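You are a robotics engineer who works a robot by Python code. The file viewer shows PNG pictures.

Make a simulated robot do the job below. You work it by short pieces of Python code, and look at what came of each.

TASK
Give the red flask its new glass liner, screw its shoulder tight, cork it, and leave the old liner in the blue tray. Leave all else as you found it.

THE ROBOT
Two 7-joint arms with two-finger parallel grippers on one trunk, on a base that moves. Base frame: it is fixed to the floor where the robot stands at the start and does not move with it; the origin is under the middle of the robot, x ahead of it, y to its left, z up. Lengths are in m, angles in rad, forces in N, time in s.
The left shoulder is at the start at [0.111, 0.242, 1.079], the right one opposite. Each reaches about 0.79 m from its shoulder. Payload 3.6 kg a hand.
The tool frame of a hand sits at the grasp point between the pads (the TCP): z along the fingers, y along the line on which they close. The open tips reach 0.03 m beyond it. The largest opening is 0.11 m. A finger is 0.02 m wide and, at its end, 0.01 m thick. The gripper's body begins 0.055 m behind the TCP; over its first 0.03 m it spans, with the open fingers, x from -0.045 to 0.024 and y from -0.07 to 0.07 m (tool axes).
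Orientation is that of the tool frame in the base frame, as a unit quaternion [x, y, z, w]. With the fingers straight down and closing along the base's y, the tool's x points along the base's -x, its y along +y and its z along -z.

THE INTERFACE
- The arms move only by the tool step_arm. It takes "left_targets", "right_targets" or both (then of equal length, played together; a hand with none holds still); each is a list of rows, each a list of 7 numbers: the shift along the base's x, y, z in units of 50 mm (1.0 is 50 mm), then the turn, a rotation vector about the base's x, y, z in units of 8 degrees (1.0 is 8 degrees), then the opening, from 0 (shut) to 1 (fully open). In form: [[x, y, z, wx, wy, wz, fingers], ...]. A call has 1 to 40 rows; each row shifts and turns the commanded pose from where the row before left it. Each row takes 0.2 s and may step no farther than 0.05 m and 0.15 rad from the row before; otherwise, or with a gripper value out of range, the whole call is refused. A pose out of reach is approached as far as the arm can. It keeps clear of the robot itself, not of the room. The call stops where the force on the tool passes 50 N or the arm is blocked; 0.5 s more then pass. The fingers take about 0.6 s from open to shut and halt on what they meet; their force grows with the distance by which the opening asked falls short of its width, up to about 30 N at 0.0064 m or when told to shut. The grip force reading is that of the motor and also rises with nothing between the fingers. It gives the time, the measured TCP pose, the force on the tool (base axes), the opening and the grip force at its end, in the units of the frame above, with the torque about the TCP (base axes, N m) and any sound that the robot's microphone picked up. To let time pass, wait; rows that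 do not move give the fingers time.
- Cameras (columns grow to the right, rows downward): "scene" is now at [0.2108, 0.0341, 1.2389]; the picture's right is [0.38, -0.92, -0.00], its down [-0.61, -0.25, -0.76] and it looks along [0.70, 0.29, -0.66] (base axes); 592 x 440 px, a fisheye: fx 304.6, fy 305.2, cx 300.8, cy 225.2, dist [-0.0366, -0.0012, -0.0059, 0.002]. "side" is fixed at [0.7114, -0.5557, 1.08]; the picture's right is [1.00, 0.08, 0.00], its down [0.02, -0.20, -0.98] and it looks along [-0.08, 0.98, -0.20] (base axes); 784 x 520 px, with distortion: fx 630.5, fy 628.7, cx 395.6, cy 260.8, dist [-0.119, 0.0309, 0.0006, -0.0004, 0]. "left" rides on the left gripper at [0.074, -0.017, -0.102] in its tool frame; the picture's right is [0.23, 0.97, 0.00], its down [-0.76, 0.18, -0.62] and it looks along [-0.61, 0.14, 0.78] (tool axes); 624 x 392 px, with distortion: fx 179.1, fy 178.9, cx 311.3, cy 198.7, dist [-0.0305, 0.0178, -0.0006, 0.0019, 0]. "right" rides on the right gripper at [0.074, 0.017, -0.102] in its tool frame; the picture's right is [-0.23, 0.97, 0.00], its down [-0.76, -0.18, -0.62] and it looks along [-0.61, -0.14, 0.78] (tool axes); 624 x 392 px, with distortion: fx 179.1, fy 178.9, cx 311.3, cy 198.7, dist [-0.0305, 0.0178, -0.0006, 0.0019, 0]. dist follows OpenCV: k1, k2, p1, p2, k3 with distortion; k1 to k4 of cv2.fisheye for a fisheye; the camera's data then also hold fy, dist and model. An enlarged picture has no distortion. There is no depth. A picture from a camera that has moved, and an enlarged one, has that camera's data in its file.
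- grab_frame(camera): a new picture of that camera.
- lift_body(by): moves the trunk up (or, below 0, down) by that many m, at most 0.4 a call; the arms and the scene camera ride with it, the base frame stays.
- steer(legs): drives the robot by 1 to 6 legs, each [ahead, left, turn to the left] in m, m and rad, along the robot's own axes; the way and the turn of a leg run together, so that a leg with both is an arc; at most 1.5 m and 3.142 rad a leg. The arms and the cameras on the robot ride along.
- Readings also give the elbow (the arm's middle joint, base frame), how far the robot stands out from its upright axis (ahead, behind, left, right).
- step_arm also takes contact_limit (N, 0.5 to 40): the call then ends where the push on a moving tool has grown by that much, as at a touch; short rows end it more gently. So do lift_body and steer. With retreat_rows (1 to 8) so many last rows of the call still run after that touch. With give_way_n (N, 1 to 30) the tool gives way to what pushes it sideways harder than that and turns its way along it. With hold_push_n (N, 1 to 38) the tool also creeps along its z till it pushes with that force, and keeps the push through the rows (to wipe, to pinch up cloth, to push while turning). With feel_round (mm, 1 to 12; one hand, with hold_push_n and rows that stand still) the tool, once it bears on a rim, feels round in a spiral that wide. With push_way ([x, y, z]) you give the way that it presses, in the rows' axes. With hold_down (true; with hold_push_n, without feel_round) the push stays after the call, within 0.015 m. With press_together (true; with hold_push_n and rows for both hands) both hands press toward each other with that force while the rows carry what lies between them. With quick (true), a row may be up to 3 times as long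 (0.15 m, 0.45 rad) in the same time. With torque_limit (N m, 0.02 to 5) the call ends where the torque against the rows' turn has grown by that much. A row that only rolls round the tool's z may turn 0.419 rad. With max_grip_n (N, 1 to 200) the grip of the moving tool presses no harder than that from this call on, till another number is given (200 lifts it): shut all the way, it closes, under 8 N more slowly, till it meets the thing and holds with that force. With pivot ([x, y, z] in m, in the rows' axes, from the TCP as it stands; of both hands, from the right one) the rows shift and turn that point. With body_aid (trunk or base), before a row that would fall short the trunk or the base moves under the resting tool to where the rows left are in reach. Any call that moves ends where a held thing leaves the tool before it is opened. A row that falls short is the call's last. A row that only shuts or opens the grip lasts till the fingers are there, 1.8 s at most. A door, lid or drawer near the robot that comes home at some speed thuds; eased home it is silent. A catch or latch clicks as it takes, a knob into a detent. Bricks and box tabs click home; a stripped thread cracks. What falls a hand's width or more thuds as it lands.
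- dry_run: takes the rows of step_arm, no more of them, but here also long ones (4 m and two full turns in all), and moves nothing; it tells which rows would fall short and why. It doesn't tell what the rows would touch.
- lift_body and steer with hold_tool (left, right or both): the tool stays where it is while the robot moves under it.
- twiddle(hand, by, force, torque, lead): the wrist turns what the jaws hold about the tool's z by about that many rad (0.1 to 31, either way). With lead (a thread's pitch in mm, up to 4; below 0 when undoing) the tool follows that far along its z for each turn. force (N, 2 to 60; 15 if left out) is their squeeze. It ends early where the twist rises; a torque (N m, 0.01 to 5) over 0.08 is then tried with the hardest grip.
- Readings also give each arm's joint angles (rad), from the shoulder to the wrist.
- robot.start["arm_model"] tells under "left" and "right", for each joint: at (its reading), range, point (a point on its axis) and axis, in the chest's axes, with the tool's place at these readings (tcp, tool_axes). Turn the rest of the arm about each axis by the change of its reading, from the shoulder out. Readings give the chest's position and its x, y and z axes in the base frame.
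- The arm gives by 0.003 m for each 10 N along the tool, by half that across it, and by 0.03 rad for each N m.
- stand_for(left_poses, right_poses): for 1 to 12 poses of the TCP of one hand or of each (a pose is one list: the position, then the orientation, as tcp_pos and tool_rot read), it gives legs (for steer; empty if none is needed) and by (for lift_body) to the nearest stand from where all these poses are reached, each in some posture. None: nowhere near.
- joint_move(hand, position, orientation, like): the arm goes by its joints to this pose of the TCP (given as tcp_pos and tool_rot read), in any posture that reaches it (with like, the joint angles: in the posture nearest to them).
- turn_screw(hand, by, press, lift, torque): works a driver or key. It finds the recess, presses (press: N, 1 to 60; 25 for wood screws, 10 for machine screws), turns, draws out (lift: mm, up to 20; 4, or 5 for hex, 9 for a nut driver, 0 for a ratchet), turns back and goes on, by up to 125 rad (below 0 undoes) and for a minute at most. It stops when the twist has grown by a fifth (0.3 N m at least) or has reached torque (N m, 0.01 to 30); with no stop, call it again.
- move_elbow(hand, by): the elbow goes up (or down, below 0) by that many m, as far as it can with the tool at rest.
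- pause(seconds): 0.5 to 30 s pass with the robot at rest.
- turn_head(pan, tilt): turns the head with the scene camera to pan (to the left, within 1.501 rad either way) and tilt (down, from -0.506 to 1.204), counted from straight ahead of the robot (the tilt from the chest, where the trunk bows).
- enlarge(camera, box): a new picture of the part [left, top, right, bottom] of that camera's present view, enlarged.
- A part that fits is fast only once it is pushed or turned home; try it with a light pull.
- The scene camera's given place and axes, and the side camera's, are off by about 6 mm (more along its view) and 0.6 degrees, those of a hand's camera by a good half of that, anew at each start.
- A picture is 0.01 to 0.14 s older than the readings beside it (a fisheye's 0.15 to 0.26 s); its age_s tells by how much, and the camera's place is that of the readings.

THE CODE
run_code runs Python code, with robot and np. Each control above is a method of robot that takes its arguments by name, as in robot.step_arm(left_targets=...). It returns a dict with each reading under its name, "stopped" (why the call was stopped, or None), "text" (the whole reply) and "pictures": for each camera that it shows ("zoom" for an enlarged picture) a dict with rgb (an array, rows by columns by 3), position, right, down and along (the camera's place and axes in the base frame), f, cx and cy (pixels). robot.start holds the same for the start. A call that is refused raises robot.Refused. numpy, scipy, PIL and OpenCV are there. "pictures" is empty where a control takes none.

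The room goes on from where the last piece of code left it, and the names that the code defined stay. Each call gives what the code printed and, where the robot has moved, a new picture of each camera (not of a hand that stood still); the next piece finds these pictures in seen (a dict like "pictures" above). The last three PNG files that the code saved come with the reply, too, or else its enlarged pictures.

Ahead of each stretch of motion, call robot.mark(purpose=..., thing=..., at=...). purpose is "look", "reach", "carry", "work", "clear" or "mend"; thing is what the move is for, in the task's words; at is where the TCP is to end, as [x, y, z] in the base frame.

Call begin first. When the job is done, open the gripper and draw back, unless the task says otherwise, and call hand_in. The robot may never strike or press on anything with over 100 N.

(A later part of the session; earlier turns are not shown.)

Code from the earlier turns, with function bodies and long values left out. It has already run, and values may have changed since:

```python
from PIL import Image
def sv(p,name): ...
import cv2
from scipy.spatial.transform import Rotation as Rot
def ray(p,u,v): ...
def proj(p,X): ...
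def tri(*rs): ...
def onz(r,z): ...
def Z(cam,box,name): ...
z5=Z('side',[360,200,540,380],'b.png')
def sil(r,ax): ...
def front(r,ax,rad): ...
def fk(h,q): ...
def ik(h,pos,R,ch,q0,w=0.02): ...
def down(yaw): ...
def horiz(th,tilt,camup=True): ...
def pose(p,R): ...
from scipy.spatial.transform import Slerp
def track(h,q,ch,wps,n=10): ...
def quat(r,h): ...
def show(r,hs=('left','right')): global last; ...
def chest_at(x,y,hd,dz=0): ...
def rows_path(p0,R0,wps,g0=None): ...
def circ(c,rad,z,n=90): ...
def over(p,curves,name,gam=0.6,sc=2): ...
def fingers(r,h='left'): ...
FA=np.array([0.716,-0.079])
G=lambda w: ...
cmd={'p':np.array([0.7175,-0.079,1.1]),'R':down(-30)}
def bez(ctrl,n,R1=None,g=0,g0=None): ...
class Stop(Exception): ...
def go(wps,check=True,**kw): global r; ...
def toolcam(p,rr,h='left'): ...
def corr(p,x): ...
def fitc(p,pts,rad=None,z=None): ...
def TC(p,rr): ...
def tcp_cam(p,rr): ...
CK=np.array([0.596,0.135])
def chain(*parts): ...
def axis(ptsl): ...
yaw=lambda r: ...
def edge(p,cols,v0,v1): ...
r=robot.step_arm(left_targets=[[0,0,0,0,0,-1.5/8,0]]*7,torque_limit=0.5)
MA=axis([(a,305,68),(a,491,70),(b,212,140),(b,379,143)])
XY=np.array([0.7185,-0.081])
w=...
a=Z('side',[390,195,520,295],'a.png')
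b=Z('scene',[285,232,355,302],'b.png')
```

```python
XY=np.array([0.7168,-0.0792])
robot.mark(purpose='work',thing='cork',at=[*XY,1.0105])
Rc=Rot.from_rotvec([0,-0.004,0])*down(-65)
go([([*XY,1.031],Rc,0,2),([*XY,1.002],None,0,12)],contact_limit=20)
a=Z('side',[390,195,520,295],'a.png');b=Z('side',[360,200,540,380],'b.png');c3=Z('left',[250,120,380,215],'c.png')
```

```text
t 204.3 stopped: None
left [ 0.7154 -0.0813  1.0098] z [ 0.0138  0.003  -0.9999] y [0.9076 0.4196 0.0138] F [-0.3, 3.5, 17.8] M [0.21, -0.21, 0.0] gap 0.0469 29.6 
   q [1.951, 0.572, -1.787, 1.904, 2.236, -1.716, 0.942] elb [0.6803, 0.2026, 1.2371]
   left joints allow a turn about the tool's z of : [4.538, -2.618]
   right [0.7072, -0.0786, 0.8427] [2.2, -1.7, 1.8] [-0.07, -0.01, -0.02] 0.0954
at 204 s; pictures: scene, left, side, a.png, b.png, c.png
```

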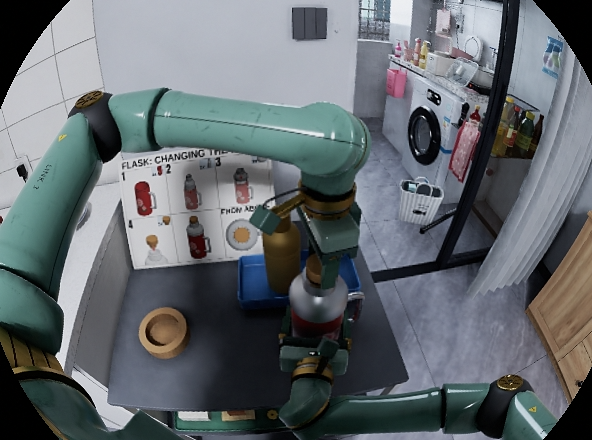

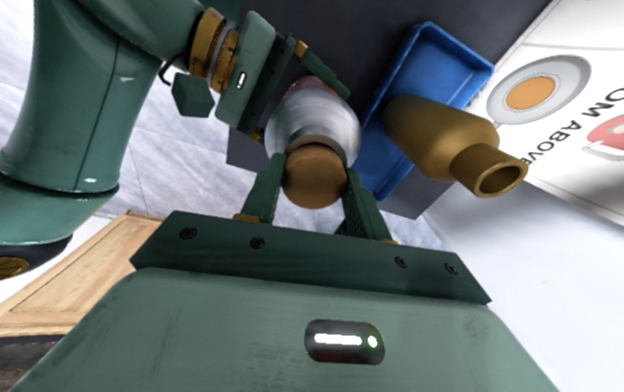

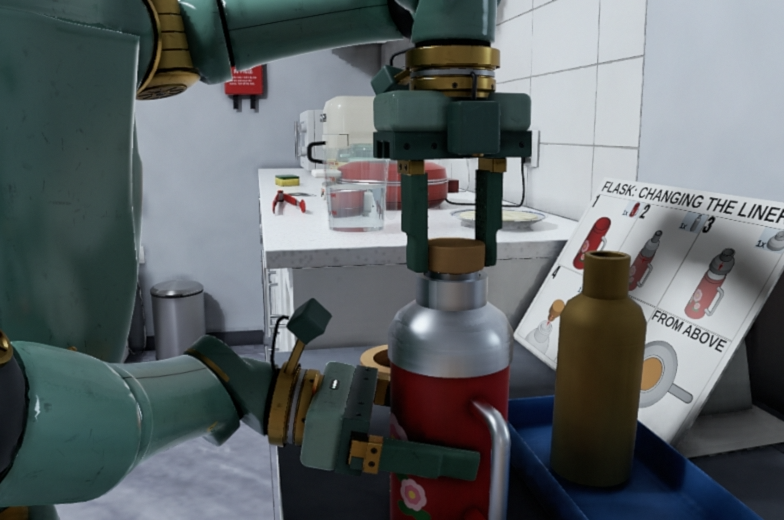

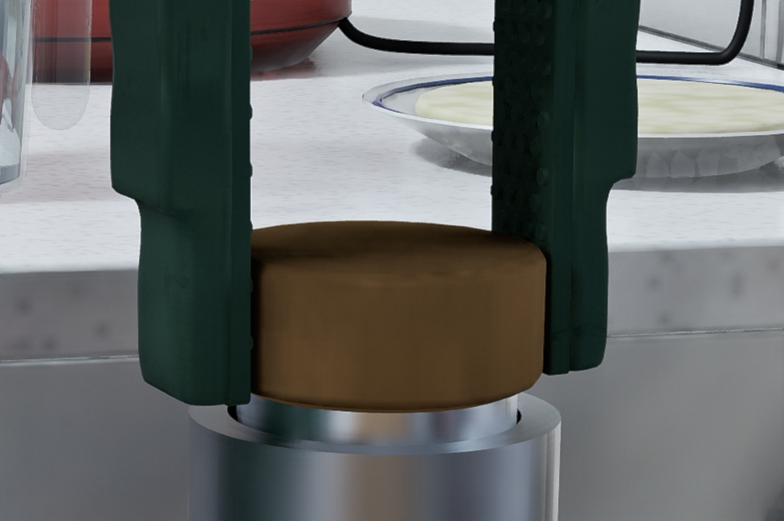

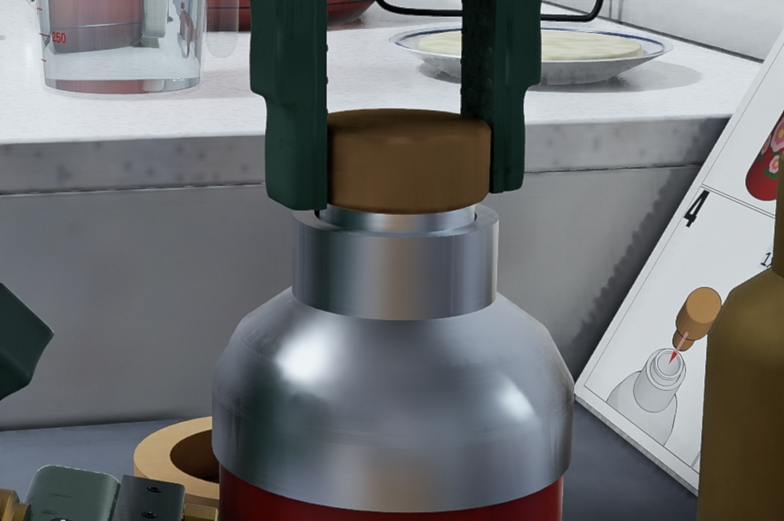

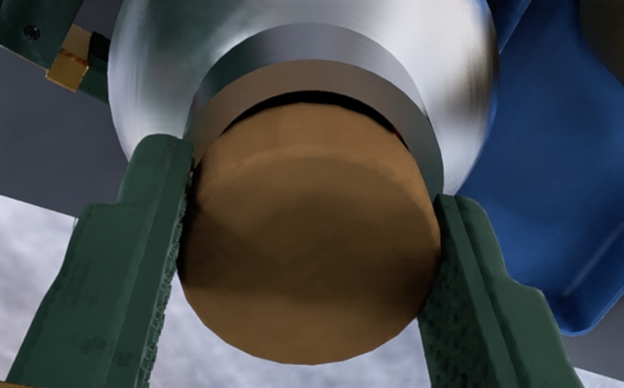

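```python
go([([*XY,1.0125],None,0,4),([*XY,1.0125],None,0,3)])
a=Z('side',[390,195,520,295],'a.png')
```

```text
t 205.8 stopped: None
left [ 0.7158 -0.0798  1.0128] z [ 0.0022  0.0034 -1.    ] y [0.9088 0.4171 0.0034] F [0.1, 1.2, -0.1] M [0.03, 0.01, -0.03] gap 0.0469 30.0 
   q [1.96, 0.574, -1.784, 1.902, 2.257, -1.721, 0.939] elb [0.6797, 0.2046, 1.2385]
   left_mean force : [0.69, 1.0, -0.56]
   right_mean force : [-0.5, -0.92, 1.14]
   left joints allow a turn about the tool's z of : [4.538, -2.618]
   right [0.7072, -0.0786, 0.8427] [-0.3, -1.2, 1.2] [-0.1, -0.03, -0.05] 0.0954
at 206 s; pictures: scene, left, side, a.png
```

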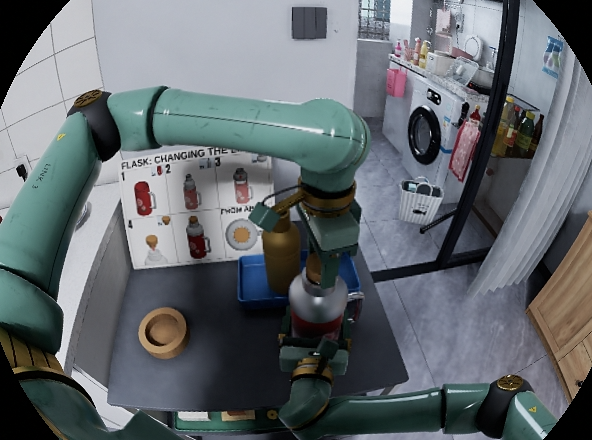

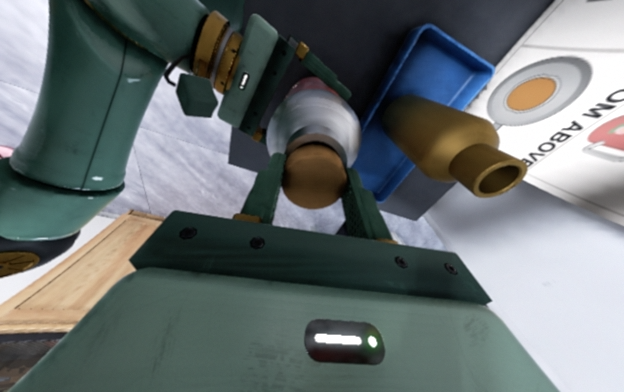

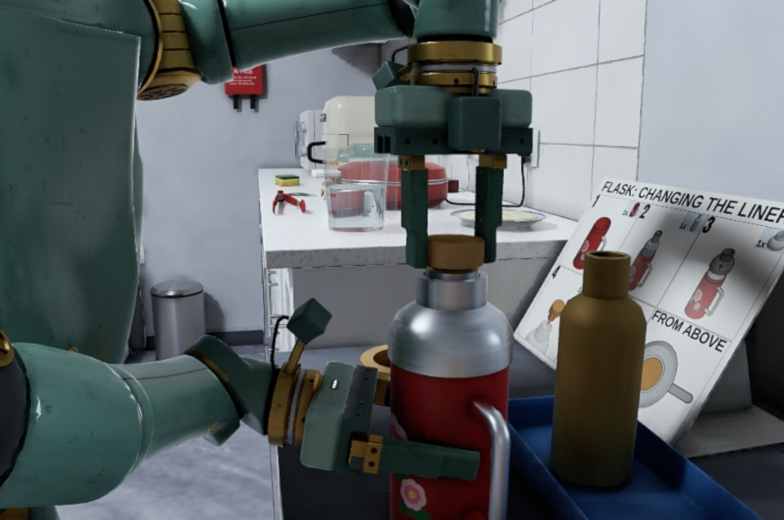

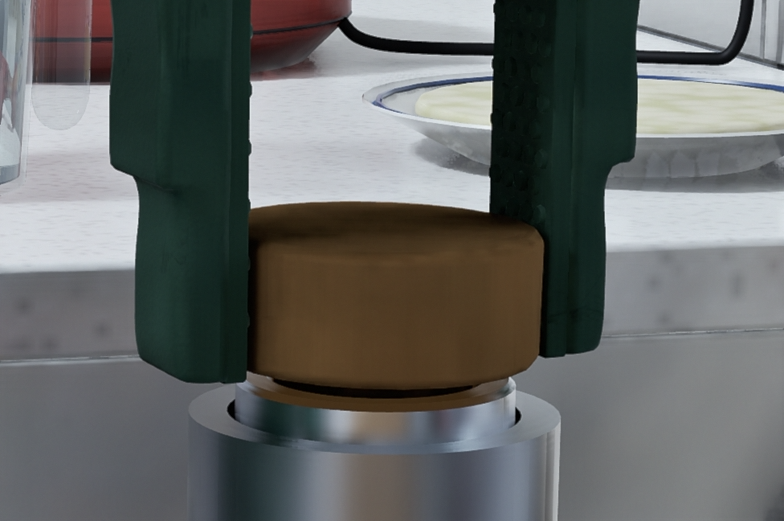

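```python
robot.mark(purpose='work',thing='cork',at=[*XY,1.0095])
XY2=np.array([0.7166,-0.0789]); Rc2=Rot.from_rotvec([0.002,-0.011,0])*Rc
go([([*XY,1.032],None,0,3)])
a=Z('side',[390,195,520,295],'a.png')
go([([*XY2,1.029],Rc2,0,1),([*XY2,1.011],None,0,5),([*XY2,0.997],None,0,7),([*XY2,0.997],None,0,2)],contact_limit=32)
b=Z('side',[390,195,520,295],'b.png');print(r['text'][-300:])
```

```text
t 206.7 stopped: None
left [ 0.7168 -0.0771  1.0308] z [ 0.0011  0.0017 -1.    ] y [0.9088 0.4171 0.0017] F [0.5, 0.4, 0.0] M [-0.04, 0.01, 0.02] gap 0.0469 29.7 
   q [2.002, 0.576, -1.775, 1.892, 2.316, -1.751, 0.935] elb [0.675, 0.2062, 1.2512]
   left joints allow a turn about the tool's z of : [4.538, -2.618]
   right [0.7072, -0.0786, 0.8427] [-0.5, -1.3, 1.2] [-0.04, -0.07, -0.02] 0.0954
t 209.9 stopped: None
left [ 0.7162 -0.0796  1.0082] z [ 0.0172  0.0009 -0.9999] y [0.908  0.4187 0.016 ] F [-0.1, 4.3, 26.8] M [0.09, -0.08, 0.01] gap 0.0469 29.8 
   q [1.95, 0.576, -1.787, 1.911, 2.225, -1.709, 0.942] elb [0.6803, 0.2072, 1.2374]
   left_mean force : [0.2, 4.12, 26.83]
   right_mean force : [1.87, -1.79, 0.1]
   left joints allow a turn about the tool's z of : [4.538, -2.618]
   right [0.7072, -0.0787, 0.8426] [2.4, -1.6, 0.8] [0.01, -0.06, -0.03] 0.0954
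.618]
trunk travel left (down, up): [-0.296, 0.467]
robot x, y, heading: [0.2473, -0.082, -0.254]
stands out: [0.509, 0.285, 0.453, 0.302]
chest position: [0.2999, -0.096, 1.1823]
chest axes: [[0.9568, -0.249, -0.1502], [0.2518, 0.9678, 0.0], [0.1454, -0.0378, 0.9887]]
head pan, tilt: [0.393, 0.714]
at 210 s; pictures: scene, left, side, a.png, b.png
```

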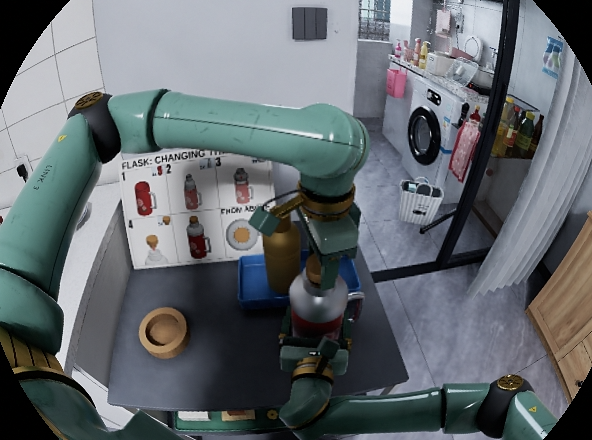

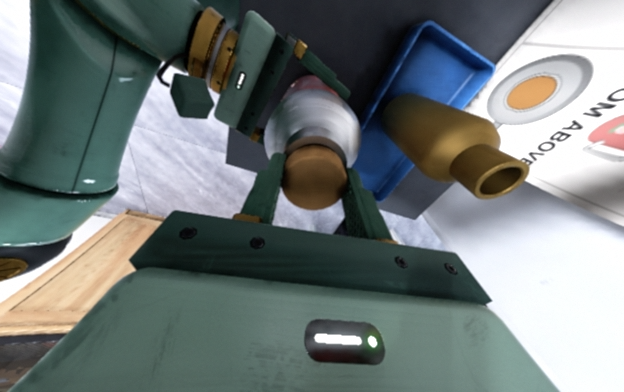

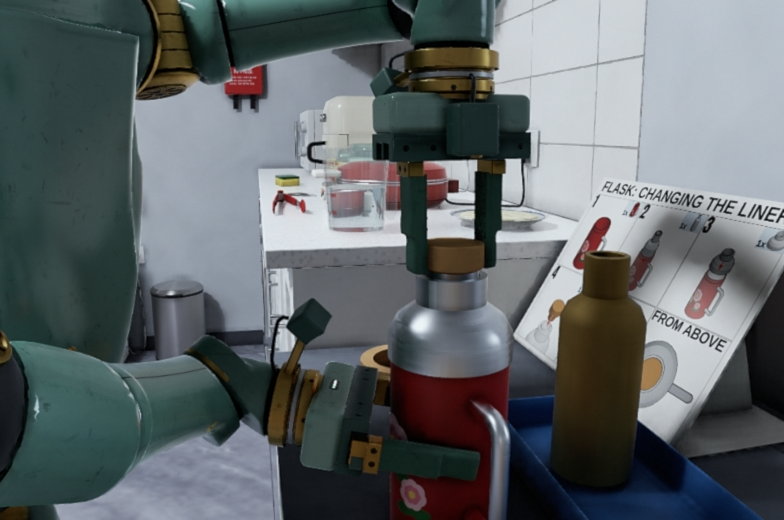

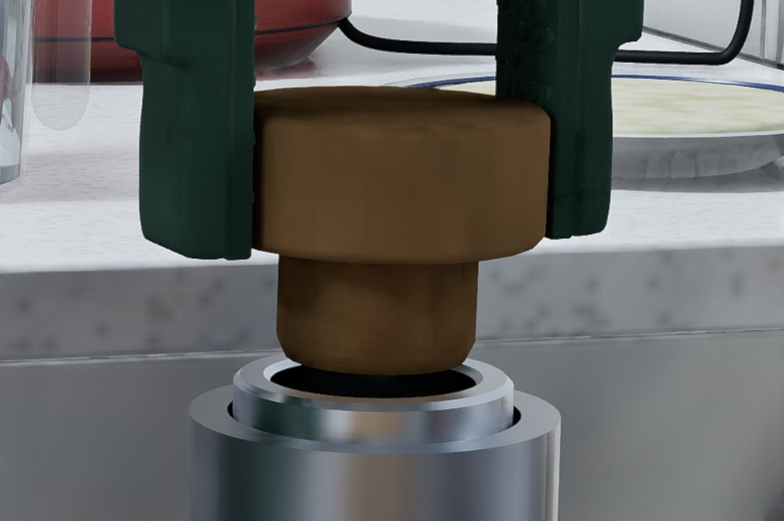

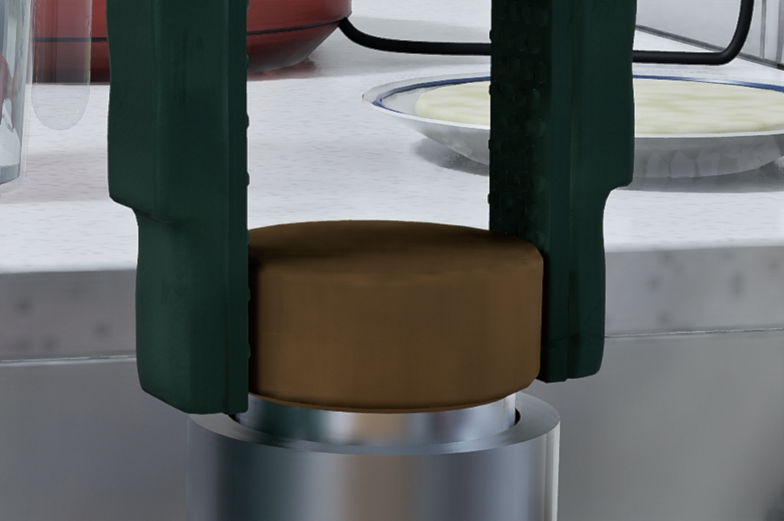

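```python
def corktop(p):
    im=np.asarray(p['rgb']).astype(float)[150:260,340:400,2].mean(1); hi=im[5:30].mean();lo=im[-10:].mean()
    k=int(np.argmax(im<(hi+lo)/2)); return 150+k-1+(im[k-1]-(hi+lo)/2)/(im[k-1]-im[k])
t0=corktop(b);print('seated',t0)
for i,z in enumerate([1.0085,1.0092,1.0099,1.0106]):
    go([([*XY2,z],None,0,5 if i==0 else 1),([*XY2,z],None,0,3)],check=False)
    a=Z('side',[390,195,520,295],'a.png'); rise=(t0-corktop(a))/6.7
    print('>>>',z,r['left_mean force'],'rise mm',rise)
    if r['left_mean force'][2]<-1.5 or rise>0.7: break
```

```text
seated 219.9767425271739
t 211.6 stopped: None
left [ 0.7165 -0.079   1.0089] z [ 0.0088  0.0063 -0.9999] y [0.9081 0.4186 0.0106] F [0.9, 0.1, 0.2] M [-0.01, 0.0, -0.01] gap 0.0469 29.7 
   q [1.955, 0.576, -1.789, 1.908, 2.239, -1.714, 0.939] elb [0.6796, 0.2038, 1.2361]
   left_mean force : [-0.22, 0.22, 0.04]
   right_mean force : [-0.43, -0.52, 0.67]
   left joints allow a turn about the tool's z of : [4.538, -2.618]
   right [0.7072, -0.0786, 0.8427] [-0.2, -0.6, 0.7] [-0.06, -0.08, -0.01] 0.0954
>>> 1.0085 [-0.22, 0.22, 0.04] rise mm 0.9306961802532944
at 212 s; pictures: scene, side, a.png
```

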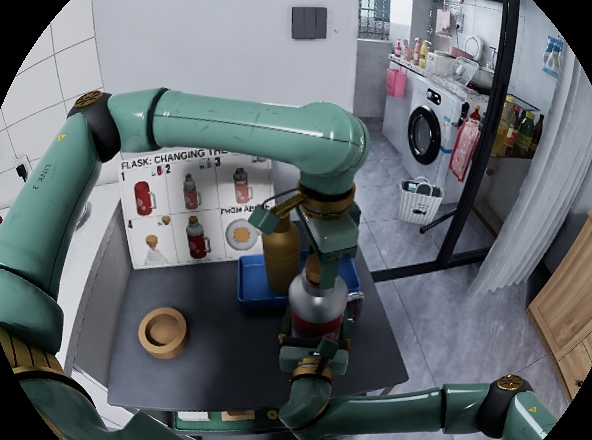

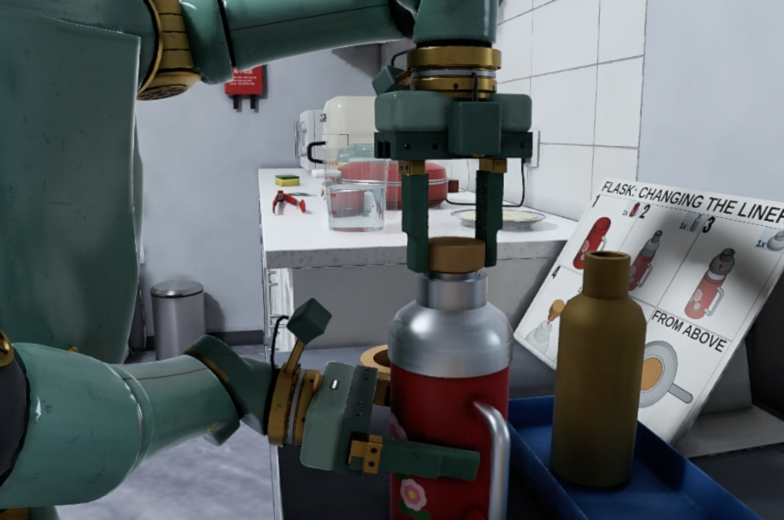

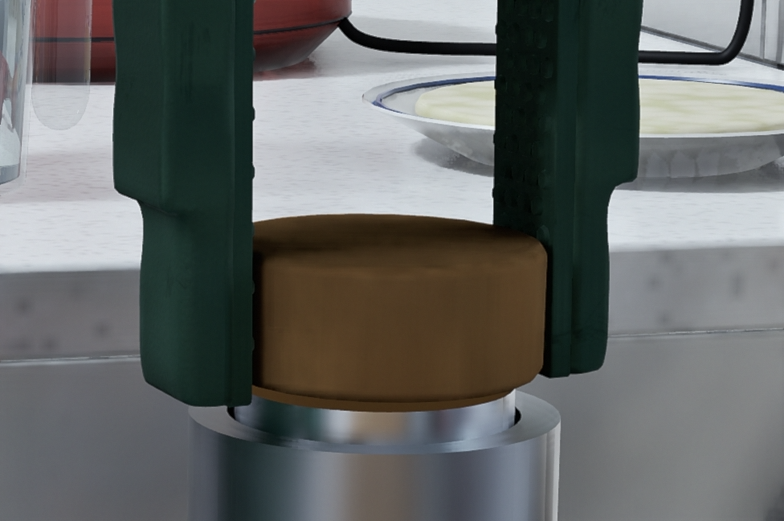

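```python
b=Z('side',[360,200,540,380],'b.png')
Image.fromarray(np.hstack([cv2.resize(np.asarray(p['rgb'])[90:260,310:480],None,fx=4,fy=4,interpolation=cv2.INTER_CUBIC) for p in (z5,b)])).save('b.png')
z=1.0097
go([([*XY2,z],None,0,1),([*XY2,z],None,0,4)],check=False)
a=Z('side',[390,195,520,295],'a.png'); print('rise',(t0-corktop(a))/6.7)
```

```text
t 212.7 stopped: None
left [ 0.7159 -0.0791  1.009 ] z [ 0.0088  0.0063 -0.9999] y [0.9081 0.4186 0.0106] F [0.6, 0.1, 0.4] M [0.02, -0.01, 0.0] gap 0.0469 30.1 
   q [1.957, 0.576, -1.789, 1.908, 2.241, -1.714, 0.941] elb [0.6795, 0.2079, 1.237]
   left_mean force : [0.01, 0.07, -0.08]
   right_mean force : [-0.28, -0.83, 0.8]
   left joints allow a turn about the tool's z of : [4.538, -2.618]
   right [0.7072, -0.0786, 0.8427] [0.8, -1.0, 1.9] [-0.07, -0.02, 0.0] 0.0954
rise 1.5628564905626656
at 213 s; pictures: scene, side, b.png, a.png
```

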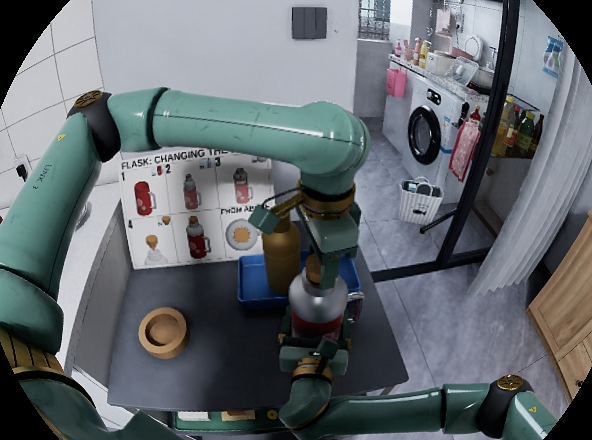

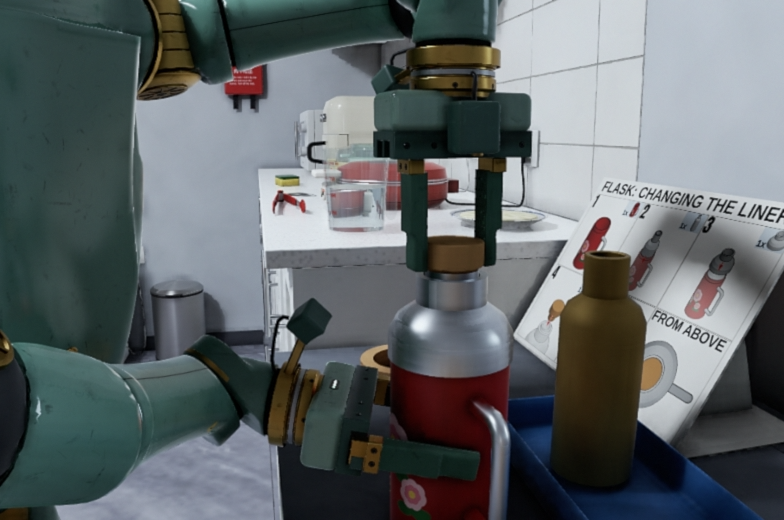

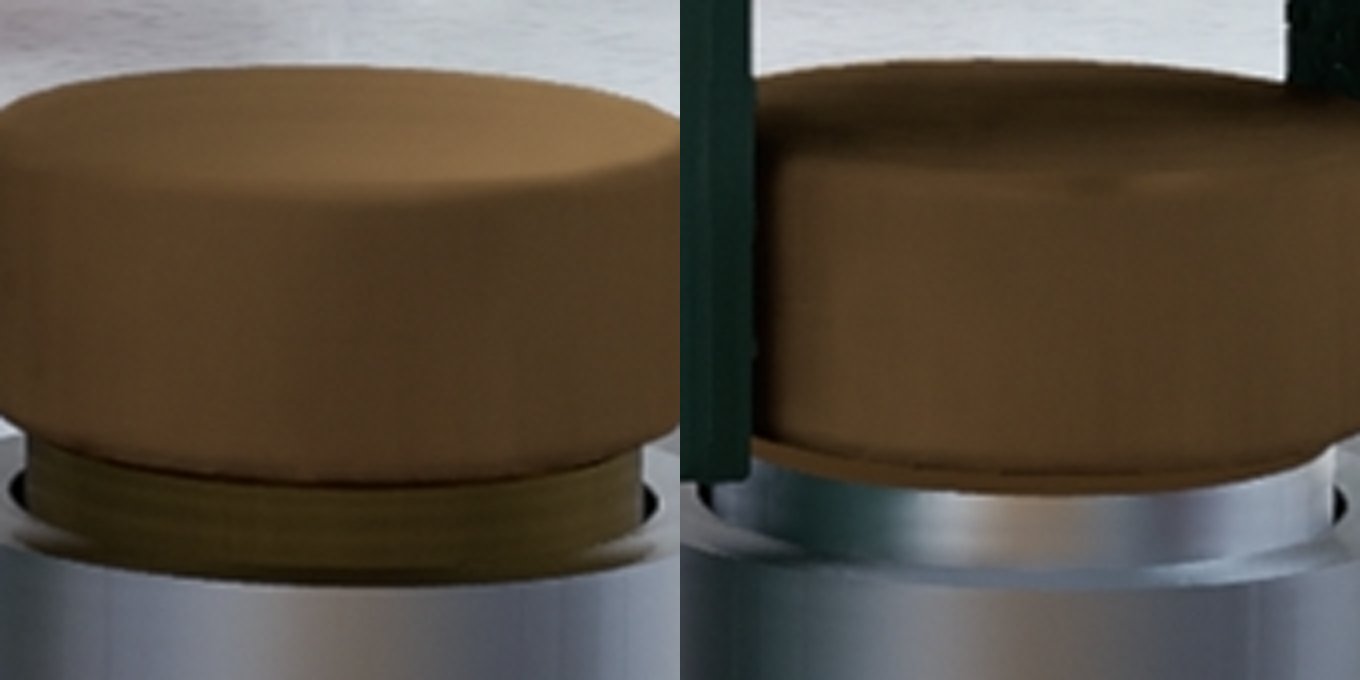

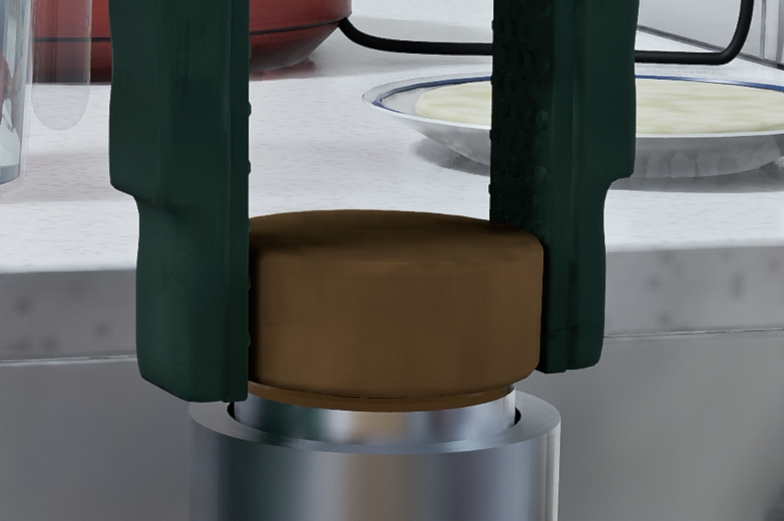

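```python
robot.mark(purpose='work',thing='cork',at=[*XY2,1.008])
go([([*XY2,1.06],None,0,4)])
go([([*XY2,1.029],None,0,3)])
go([([*XY2,1.004],None,0,12)],contact_limit=2)
a=Z('side',[390,195,520,295],'a.png'); print('rise',(t0-corktop(a))/6.7)
```

```text
t 213.9 stopped: None
left [ 0.7166 -0.0792  1.0601] z [ 0.0088  0.0063 -0.9999] y [0.9081 0.4186 0.0106] F [0.1, 0.4, 0.5] M [0.01, 0.01, 0.01] gap 0.0469 30.2 
   q [2.07, 0.571, -1.766, 1.878, 2.395, -1.791, 0.941] elb [0.6708, 0.2048, 1.2668]
   left joints allow a turn about the tool's z of : [4.712, -2.618]
   right [0.7072, -0.0786, 0.8427] [-1.1, -0.4, 1.3] [-0.07, -0.01, 0.0] 0.0954
t 214.9 stopped: None
left [ 0.7163 -0.0789  1.031 ] z [ 0.0088  0.0063 -0.9999] y [0.9081 0.4186 0.0106] F [0.1, -0.8, 0.5] M [0.02, 0.01, 0.0] gap 0.0469 29.8 
   q [2.004, 0.574, -1.782, 1.899, 2.304, -1.742, 0.941] elb [0.678, 0.2051, 1.2503]
   left joints allow a turn about the tool's z of : [4.712, -2.618]
   right [0.7072, -0.0786, 0.8427] [-0.3, 0.1, 1.8] [-0.08, -0.01, -0.05] 0.0954
t 217.9 stopped: stopped in row 12 (left hand): the force on the tool changed by as much as was asked; the commanded pose now lies on the row's line, as far along as the tool got
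left [ 0.7177 -0.0782  1.0081] z [ 0.0094  0.0035 -0.9999] y [0.9081 0.4186 0.01  ] F [-1.0, -0.3, 1.7] M [-0.01, 0.04, -0.02] gap 0.0469 29.8 
   q [1.955, 0.579, -1.792, 1.908, 2.236, -1.709, 0.935] elb [0.6791, 0.2067, 1.2399]
   left joints allow a turn about the tool's z of : [4.538, -2.618]
   stopped in row 12 (left hand) : the force on the tool changed by as much as was asked; the commanded pose now lies on the row's line, as far along as the tool got
   right [0.7072, -0.0786, 0.8427] [-0.4, 0.5, 2.4] [-0.1, -0.03, 0.02] 0.0954
rise 0.37608565740138383
at 218 s; pictures: scene, side, a.png
```

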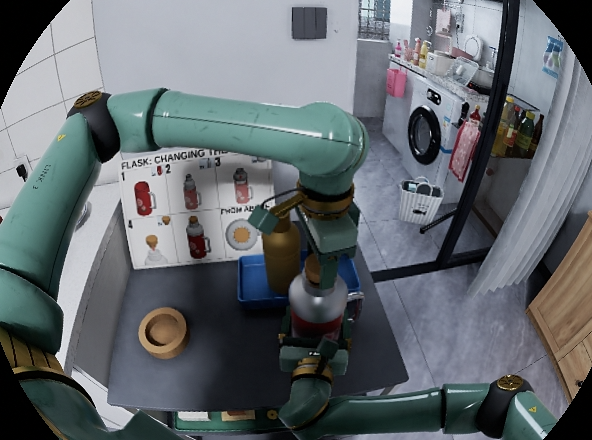

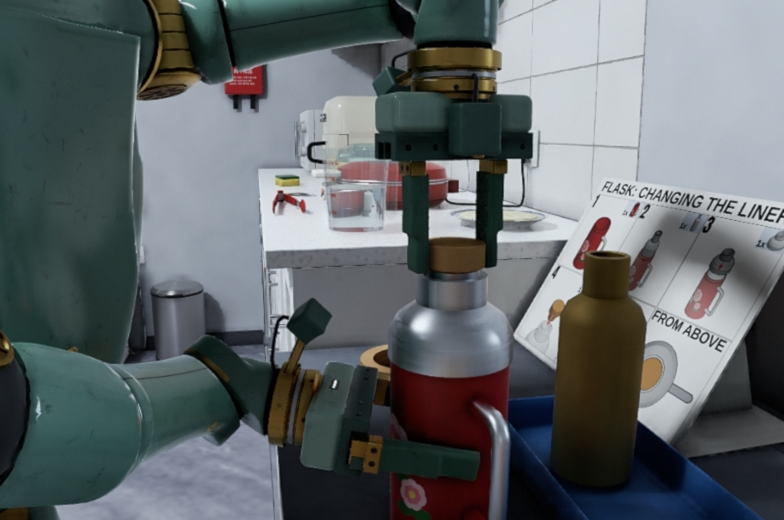

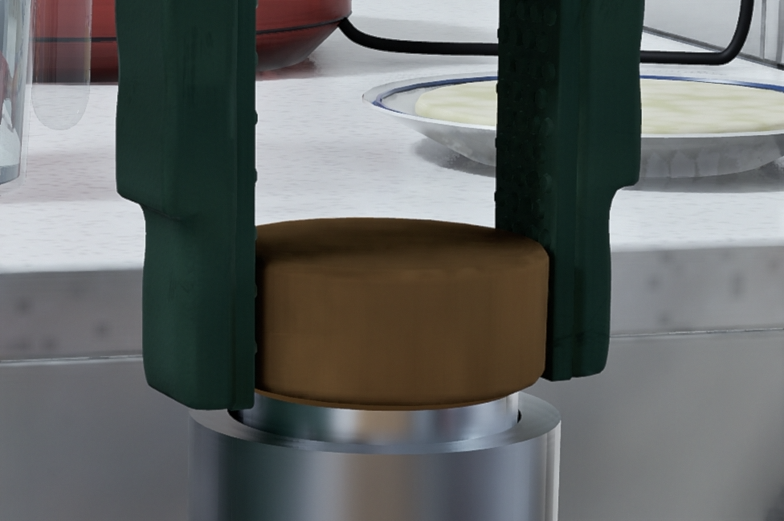

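```python
p=cmd['p'].copy(); p[0]-=0.0005; Rt=Rot.from_euler('z',-25,degrees=True)*cmd['R']
go([(p-[0,0,0.007],None,0,3),(p-[0,0,0.008],Rt,0,4),(p-[0,0,0.008],None,0,2)])
print('rise',(t0-corktop(Z('side',[390,195,520,295],'b.png')))/6.7)
go([(p+[0,0,0.0015],None,0,5),(p+[0,0,0.0015],None,0,3)],check=False)
a=Z('side',[390,195,520,295],'a.png'); print('rise',(t0-corktop(a))/6.7)
```

```text
t 219.7 stopped: None
left [ 0.7166 -0.0791  1.0076] z [ 0.0156 -0.007  -0.9999] y [0.9998 0.0114 0.0155] F [1.7, 1.5, 19.7] M [0.08, 0.11, 0.13] gap 0.0469 29.9 
   q [1.888, 0.592, -1.714, 1.913, 2.218, -1.77, 0.55] elb [0.6811, 0.207, 1.2208]
   left_mean force : [0.79, 1.17, 20.33]
   right_mean force : [1.18, -0.57, 0.79]
   left joints allow a turn about the tool's z of : [4.189, -2.967]
   right [0.7072, -0.0786, 0.8426] [1.3, -1.1, 0.0] [0.01, 0.0, -0.01] 0.0954
rise -0.09482059351793184
t 221.4 stopped: None
left [ 0.7161 -0.0794  1.0085] z [ 0.0142 -0.0084 -0.9999] y [0.9999 0.0057 0.0141] F [-0.1, -0.2, 0.1] M [0.05, 0.01, -0.01] gap 0.0469 29.9 
   q [1.894, 0.592, -1.716, 1.916, 2.225, -1.772, 0.548] elb [0.6828, 0.2088, 1.2249]
   left_mean force : [0.26, 0.15, 0.21]
   right_mean force : [-0.48, -0.94, 0.89]
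   left joints allow a turn about the tool's z of : [4.189, -3.142]
   right [0.7072, -0.0786, 0.8427] [0.1, 0.1, 0.9] [-0.05, -0.05, -0.05] 0.0954
rise 0.8198584227444818
at 221 s; pictures: scene, left, side, b.png, a.png
```

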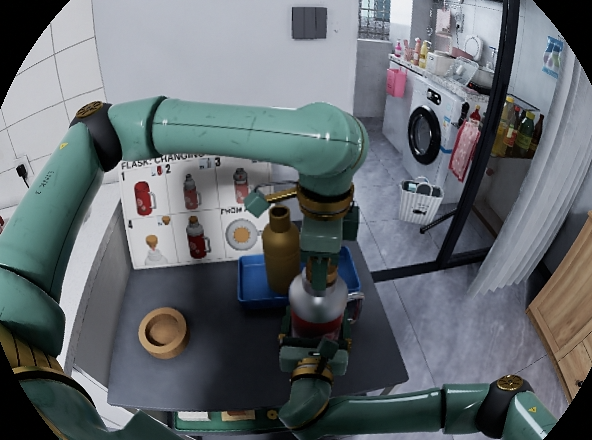

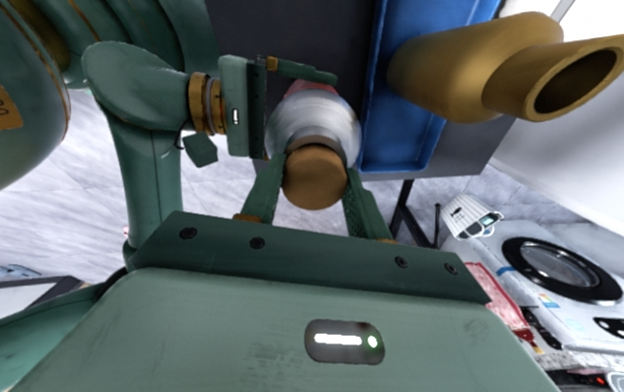

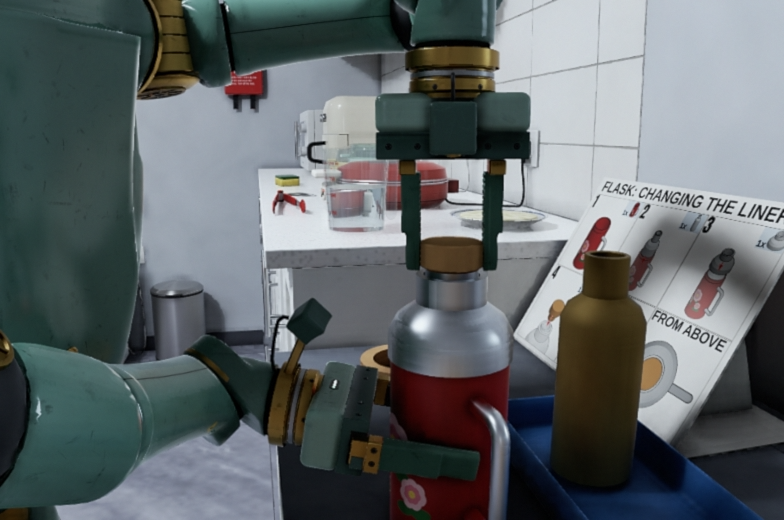

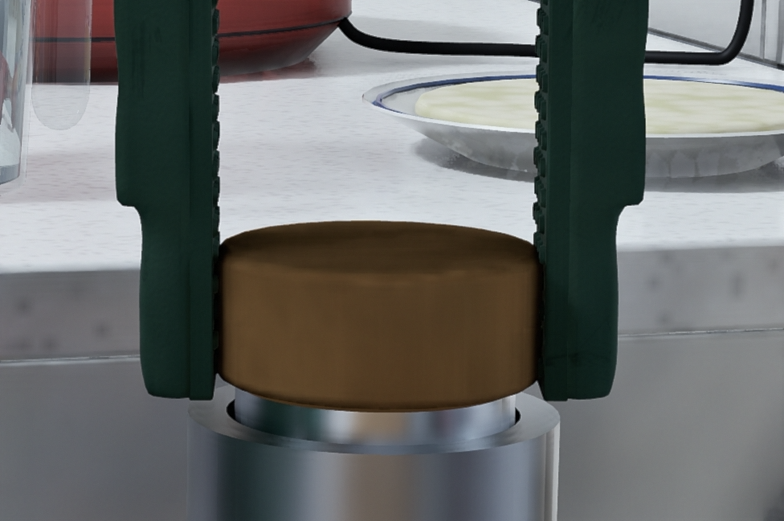

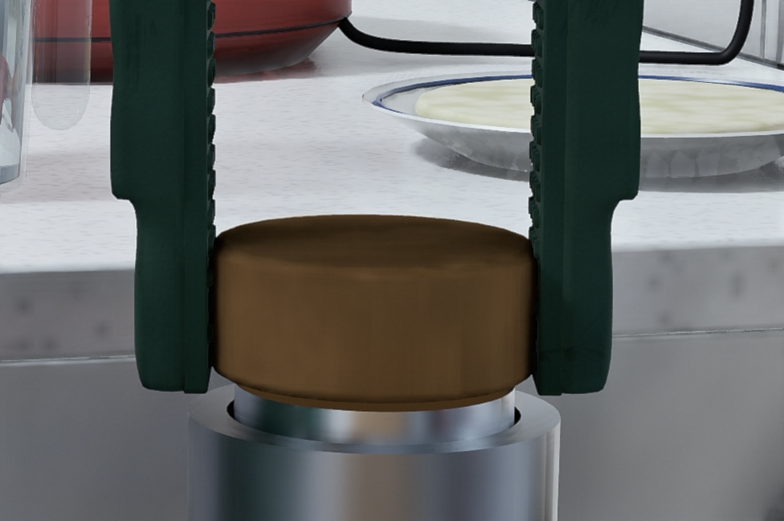

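```python
go([(p-[0,0,0.002],None,0,2)],check=False)
robot.mark(purpose='clear',thing='cork',at=[0.70,-0.03,1.12])
go([(p-[0,0,0.0],None,G(0.08),2),(p,None,G(0.08),1)],check=False)
w=chain([(p+[0,0,0.035],None,G(0.08),2)],lambda:bez([[0.716,-0.079,1.10],[0.70,-0.03,1.12]],5,g=G(0.08)))
go(w)
robot.mark(purpose='clear',thing='red flask',at=[0.615,-0.084,0.858])
rr=[[0,0,0,0,0,0,1]]*3+rows_path([0.707,-0.0786,0.8427],Rot.identity(),[([0.68,-0.080,0.846],None,1,3),([0.615,-0.084,0.858],None,1,3)])
print(robot.dry_run(right_targets=rr)['text'])
r=robot.step_arm(right_targets=rr[:1]);show(r,['right'])
if r['right_finger_gap']>0.107:
    r=robot.step_arm(right_targets=rr[3:]);show(r)
a=Z('side',[360,200,540,380],'a.png');b=Z('scene',[120,190,400,400],'b.png')
Image.fromarray(np.hstack([np.asarray(q['rgb'])[80:521,190:600] for q in (z5,a)])).resize((1640,882),Image.BICUBIC).save('a.png')
```

```text
t 222.1 stopped: None
left [ 0.7155 -0.0791  1.0082] z [ 0.0156 -0.0099 -0.9998] y [0.9999 0.0057 0.0155] F [0.4, 1.9, 5.7] M [0.04, -0.03, -0.02] gap 0.0469 30.0 
   q [1.89, 0.592, -1.716, 1.918, 2.218, -1.77, 0.55] elb [0.6819, 0.2098, 1.2239]
   left joints allow a turn about the tool's z of : [4.189, -3.142]
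   right [0.7072, -0.0786, 0.8427] [-0.3, -1.6, 0.5] [-0.07, 0.05, 0.01] 0.0954
t 223.4 stopped: None
left [ 0.7163 -0.0792  1.0056] z [ 0.0127 -0.007  -0.9999] y [0.9999 0.0043 0.0127] F [-0.1, 0.5, 0.5] M [0.02, 0.0, 0.01] gap 0.0802 0.0 
   q [1.888, 0.592, -1.717, 1.916, 2.217, -1.768, 0.548] elb [0.6833, 0.207, 1.2242]
   left joints allow a turn about the tool's z of : [4.189, -3.142]
   right [0.7072, -0.0786, 0.8427] [0.7, 0.2, 1.0] [-0.1, -0.04, -0.02] 0.0954
t 225.2 stopped: None
left [ 0.7011 -0.0282  1.1214] z [ 0.0156 -0.0099 -0.9998] y [0.9999 0.0057 0.0155] F [-0.2, -0.2, -0.8] M [0.0, 0.02, -0.01] gap 0.0802 0.2 
   q [2.182, 0.738, -1.691, 1.986, 2.581, -1.955, 0.56] elb [0.647, 0.2582, 1.2912]
   left joints allow a turn about the tool's z of : [4.189, -3.142]
   right [0.7072, -0.0786, 0.8427] [-0.7, -0.3, 1.3] [-0.04, -0.08, -0.05] 0.0954
every row is in reach
t 225.8 stopped: None
right [ 0.7084 -0.0795  0.8424] z [ 0.9865  0.0475 -0.1566] y [ 0.0484 -0.9988  0.0019] F [-0.7, -0.2, 0.2] M [0.02, 0.01, -0.02] gap 0.1096 0.1 
   q [1.038, -0.037, -1.955, 1.534, -0.019, -1.777, -0.735] elb [0.4955, -0.3534, 0.9743]
   left_mean force : [0.29, 0.14, -0.2]
   right_mean force : [-0.32, -0.11, 0.38]
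   right joints allow a turn about the tool's z of : [4.189, -2.967]
t 227.5 stopped: None
left [ 0.7015 -0.0285  1.1209] z [ 0.0127 -0.007  -0.9999] y [0.9999 0.0057 0.0127] F [-0.8, -0.7, -0.3] M [0.0, -0.04, -0.03] gap 0.0802 0.0 
   q [2.182, 0.737, -1.691, 1.984, 2.581, -1.955, 0.56] elb [0.6466, 0.2568, 1.2869]
right [ 0.616  -0.0842  0.8565] z [ 0.9861  0.0462 -0.1594] y [ 0.0469 -0.9989  0.0005] F [0.9, -0.7, 0.0] M [0.01, 0.0, -0.01] gap 0.1096 0.1 
   q [0.885, 0.052, -1.962, 1.817, -0.054, -2.056, -0.761] elb [0.4592, -0.3775, 0.939]
   right joints allow a turn about the tool's z of : [3.84, -0.873]
at 227 s; pictures: scene, right, left, side, b.png, a.png
```

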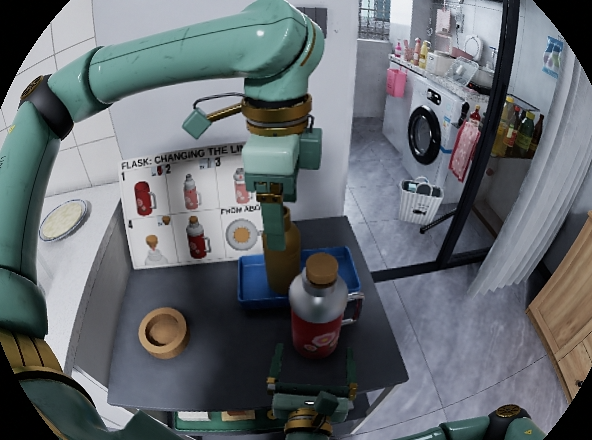

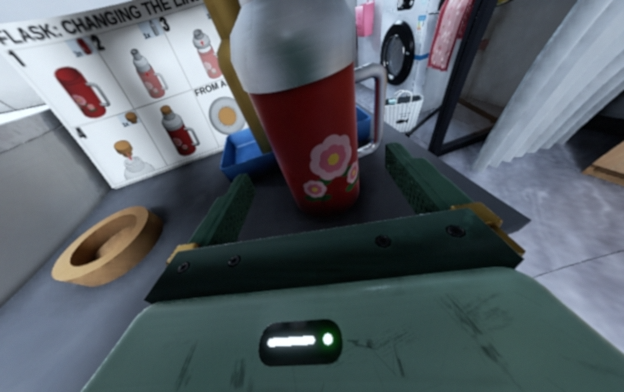

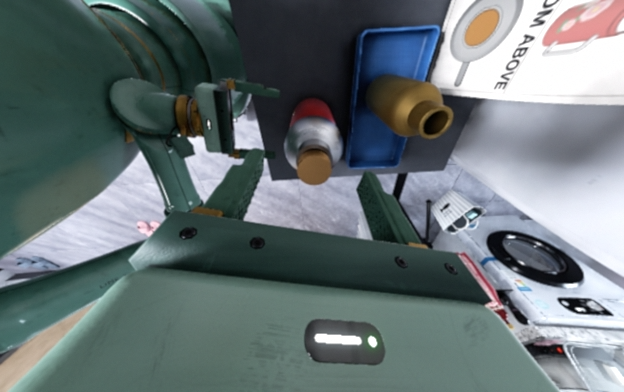

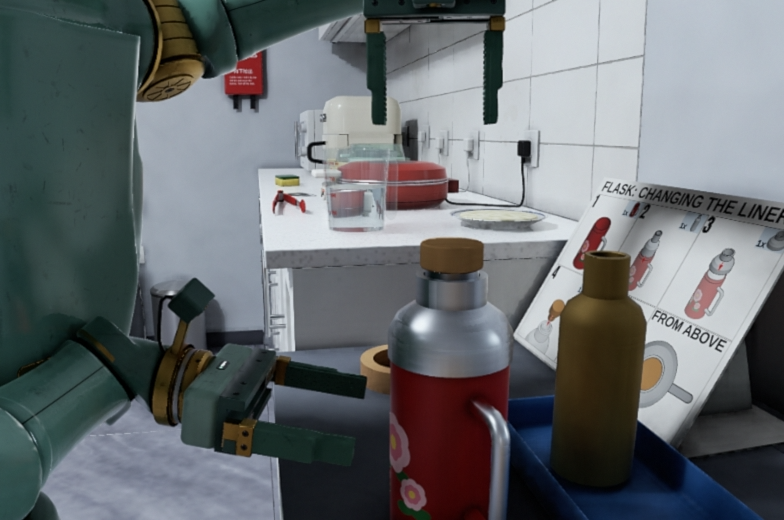

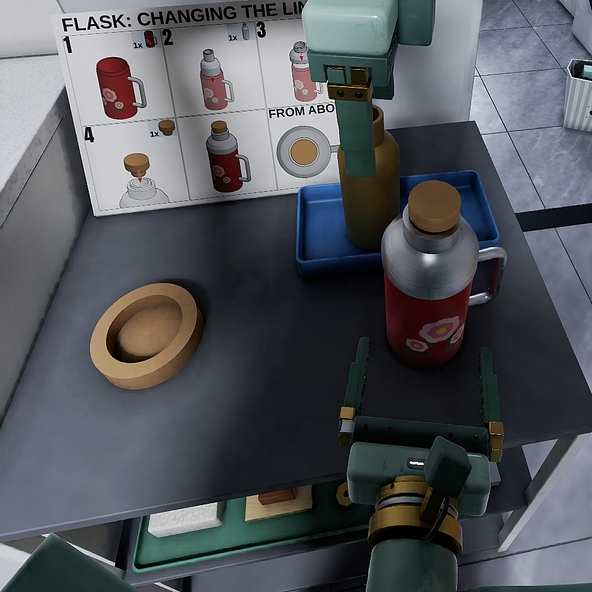

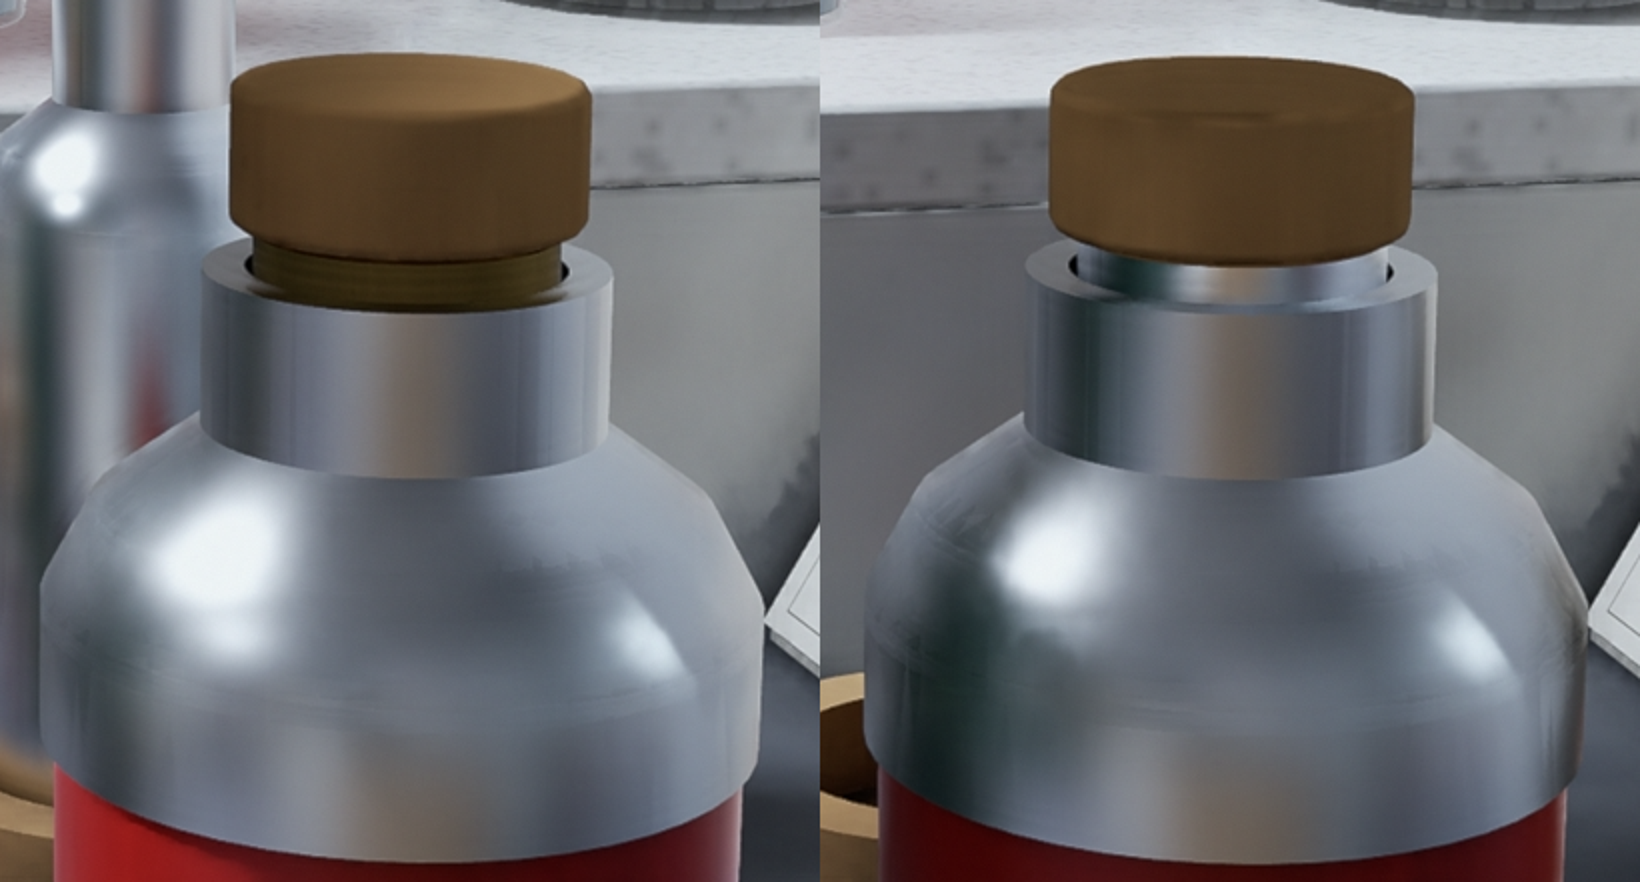

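```python
robot.mark(purpose='clear',thing='red flask',at=[0.516,-0.085,0.857])
r=robot.steer(legs=[[-0.097,-0.025,0]]);show(r)
```

```text
t 229.1 stopped: None
left [ 0.6022 -0.028   1.1199] z [ 0.0127 -0.0071 -0.9999] y [0.9999 0.0029 0.0127] F [0.5, -0.5, -0.8] M [0.01, 0.01, -0.02] gap 0.0802 0.0 
   q [2.182, 0.737, -1.691, 1.984, 2.581, -1.955, 0.56] elb [0.5503, 0.257, 1.2875]
right [ 0.5157 -0.0838  0.8569] z [ 0.9864  0.0446 -0.1579] y [ 0.0455 -0.999   0.0021] F [0.3, 0.5, 0.7] M [-0.01, 0.03, -0.01] gap 0.1096 0.1 
   q [0.885, 0.052, -1.96, 1.815, -0.056, -2.056, -0.761] elb [0.3573, -0.3806, 0.9394]
at 229 s; pictures: scene, right, left, side
```

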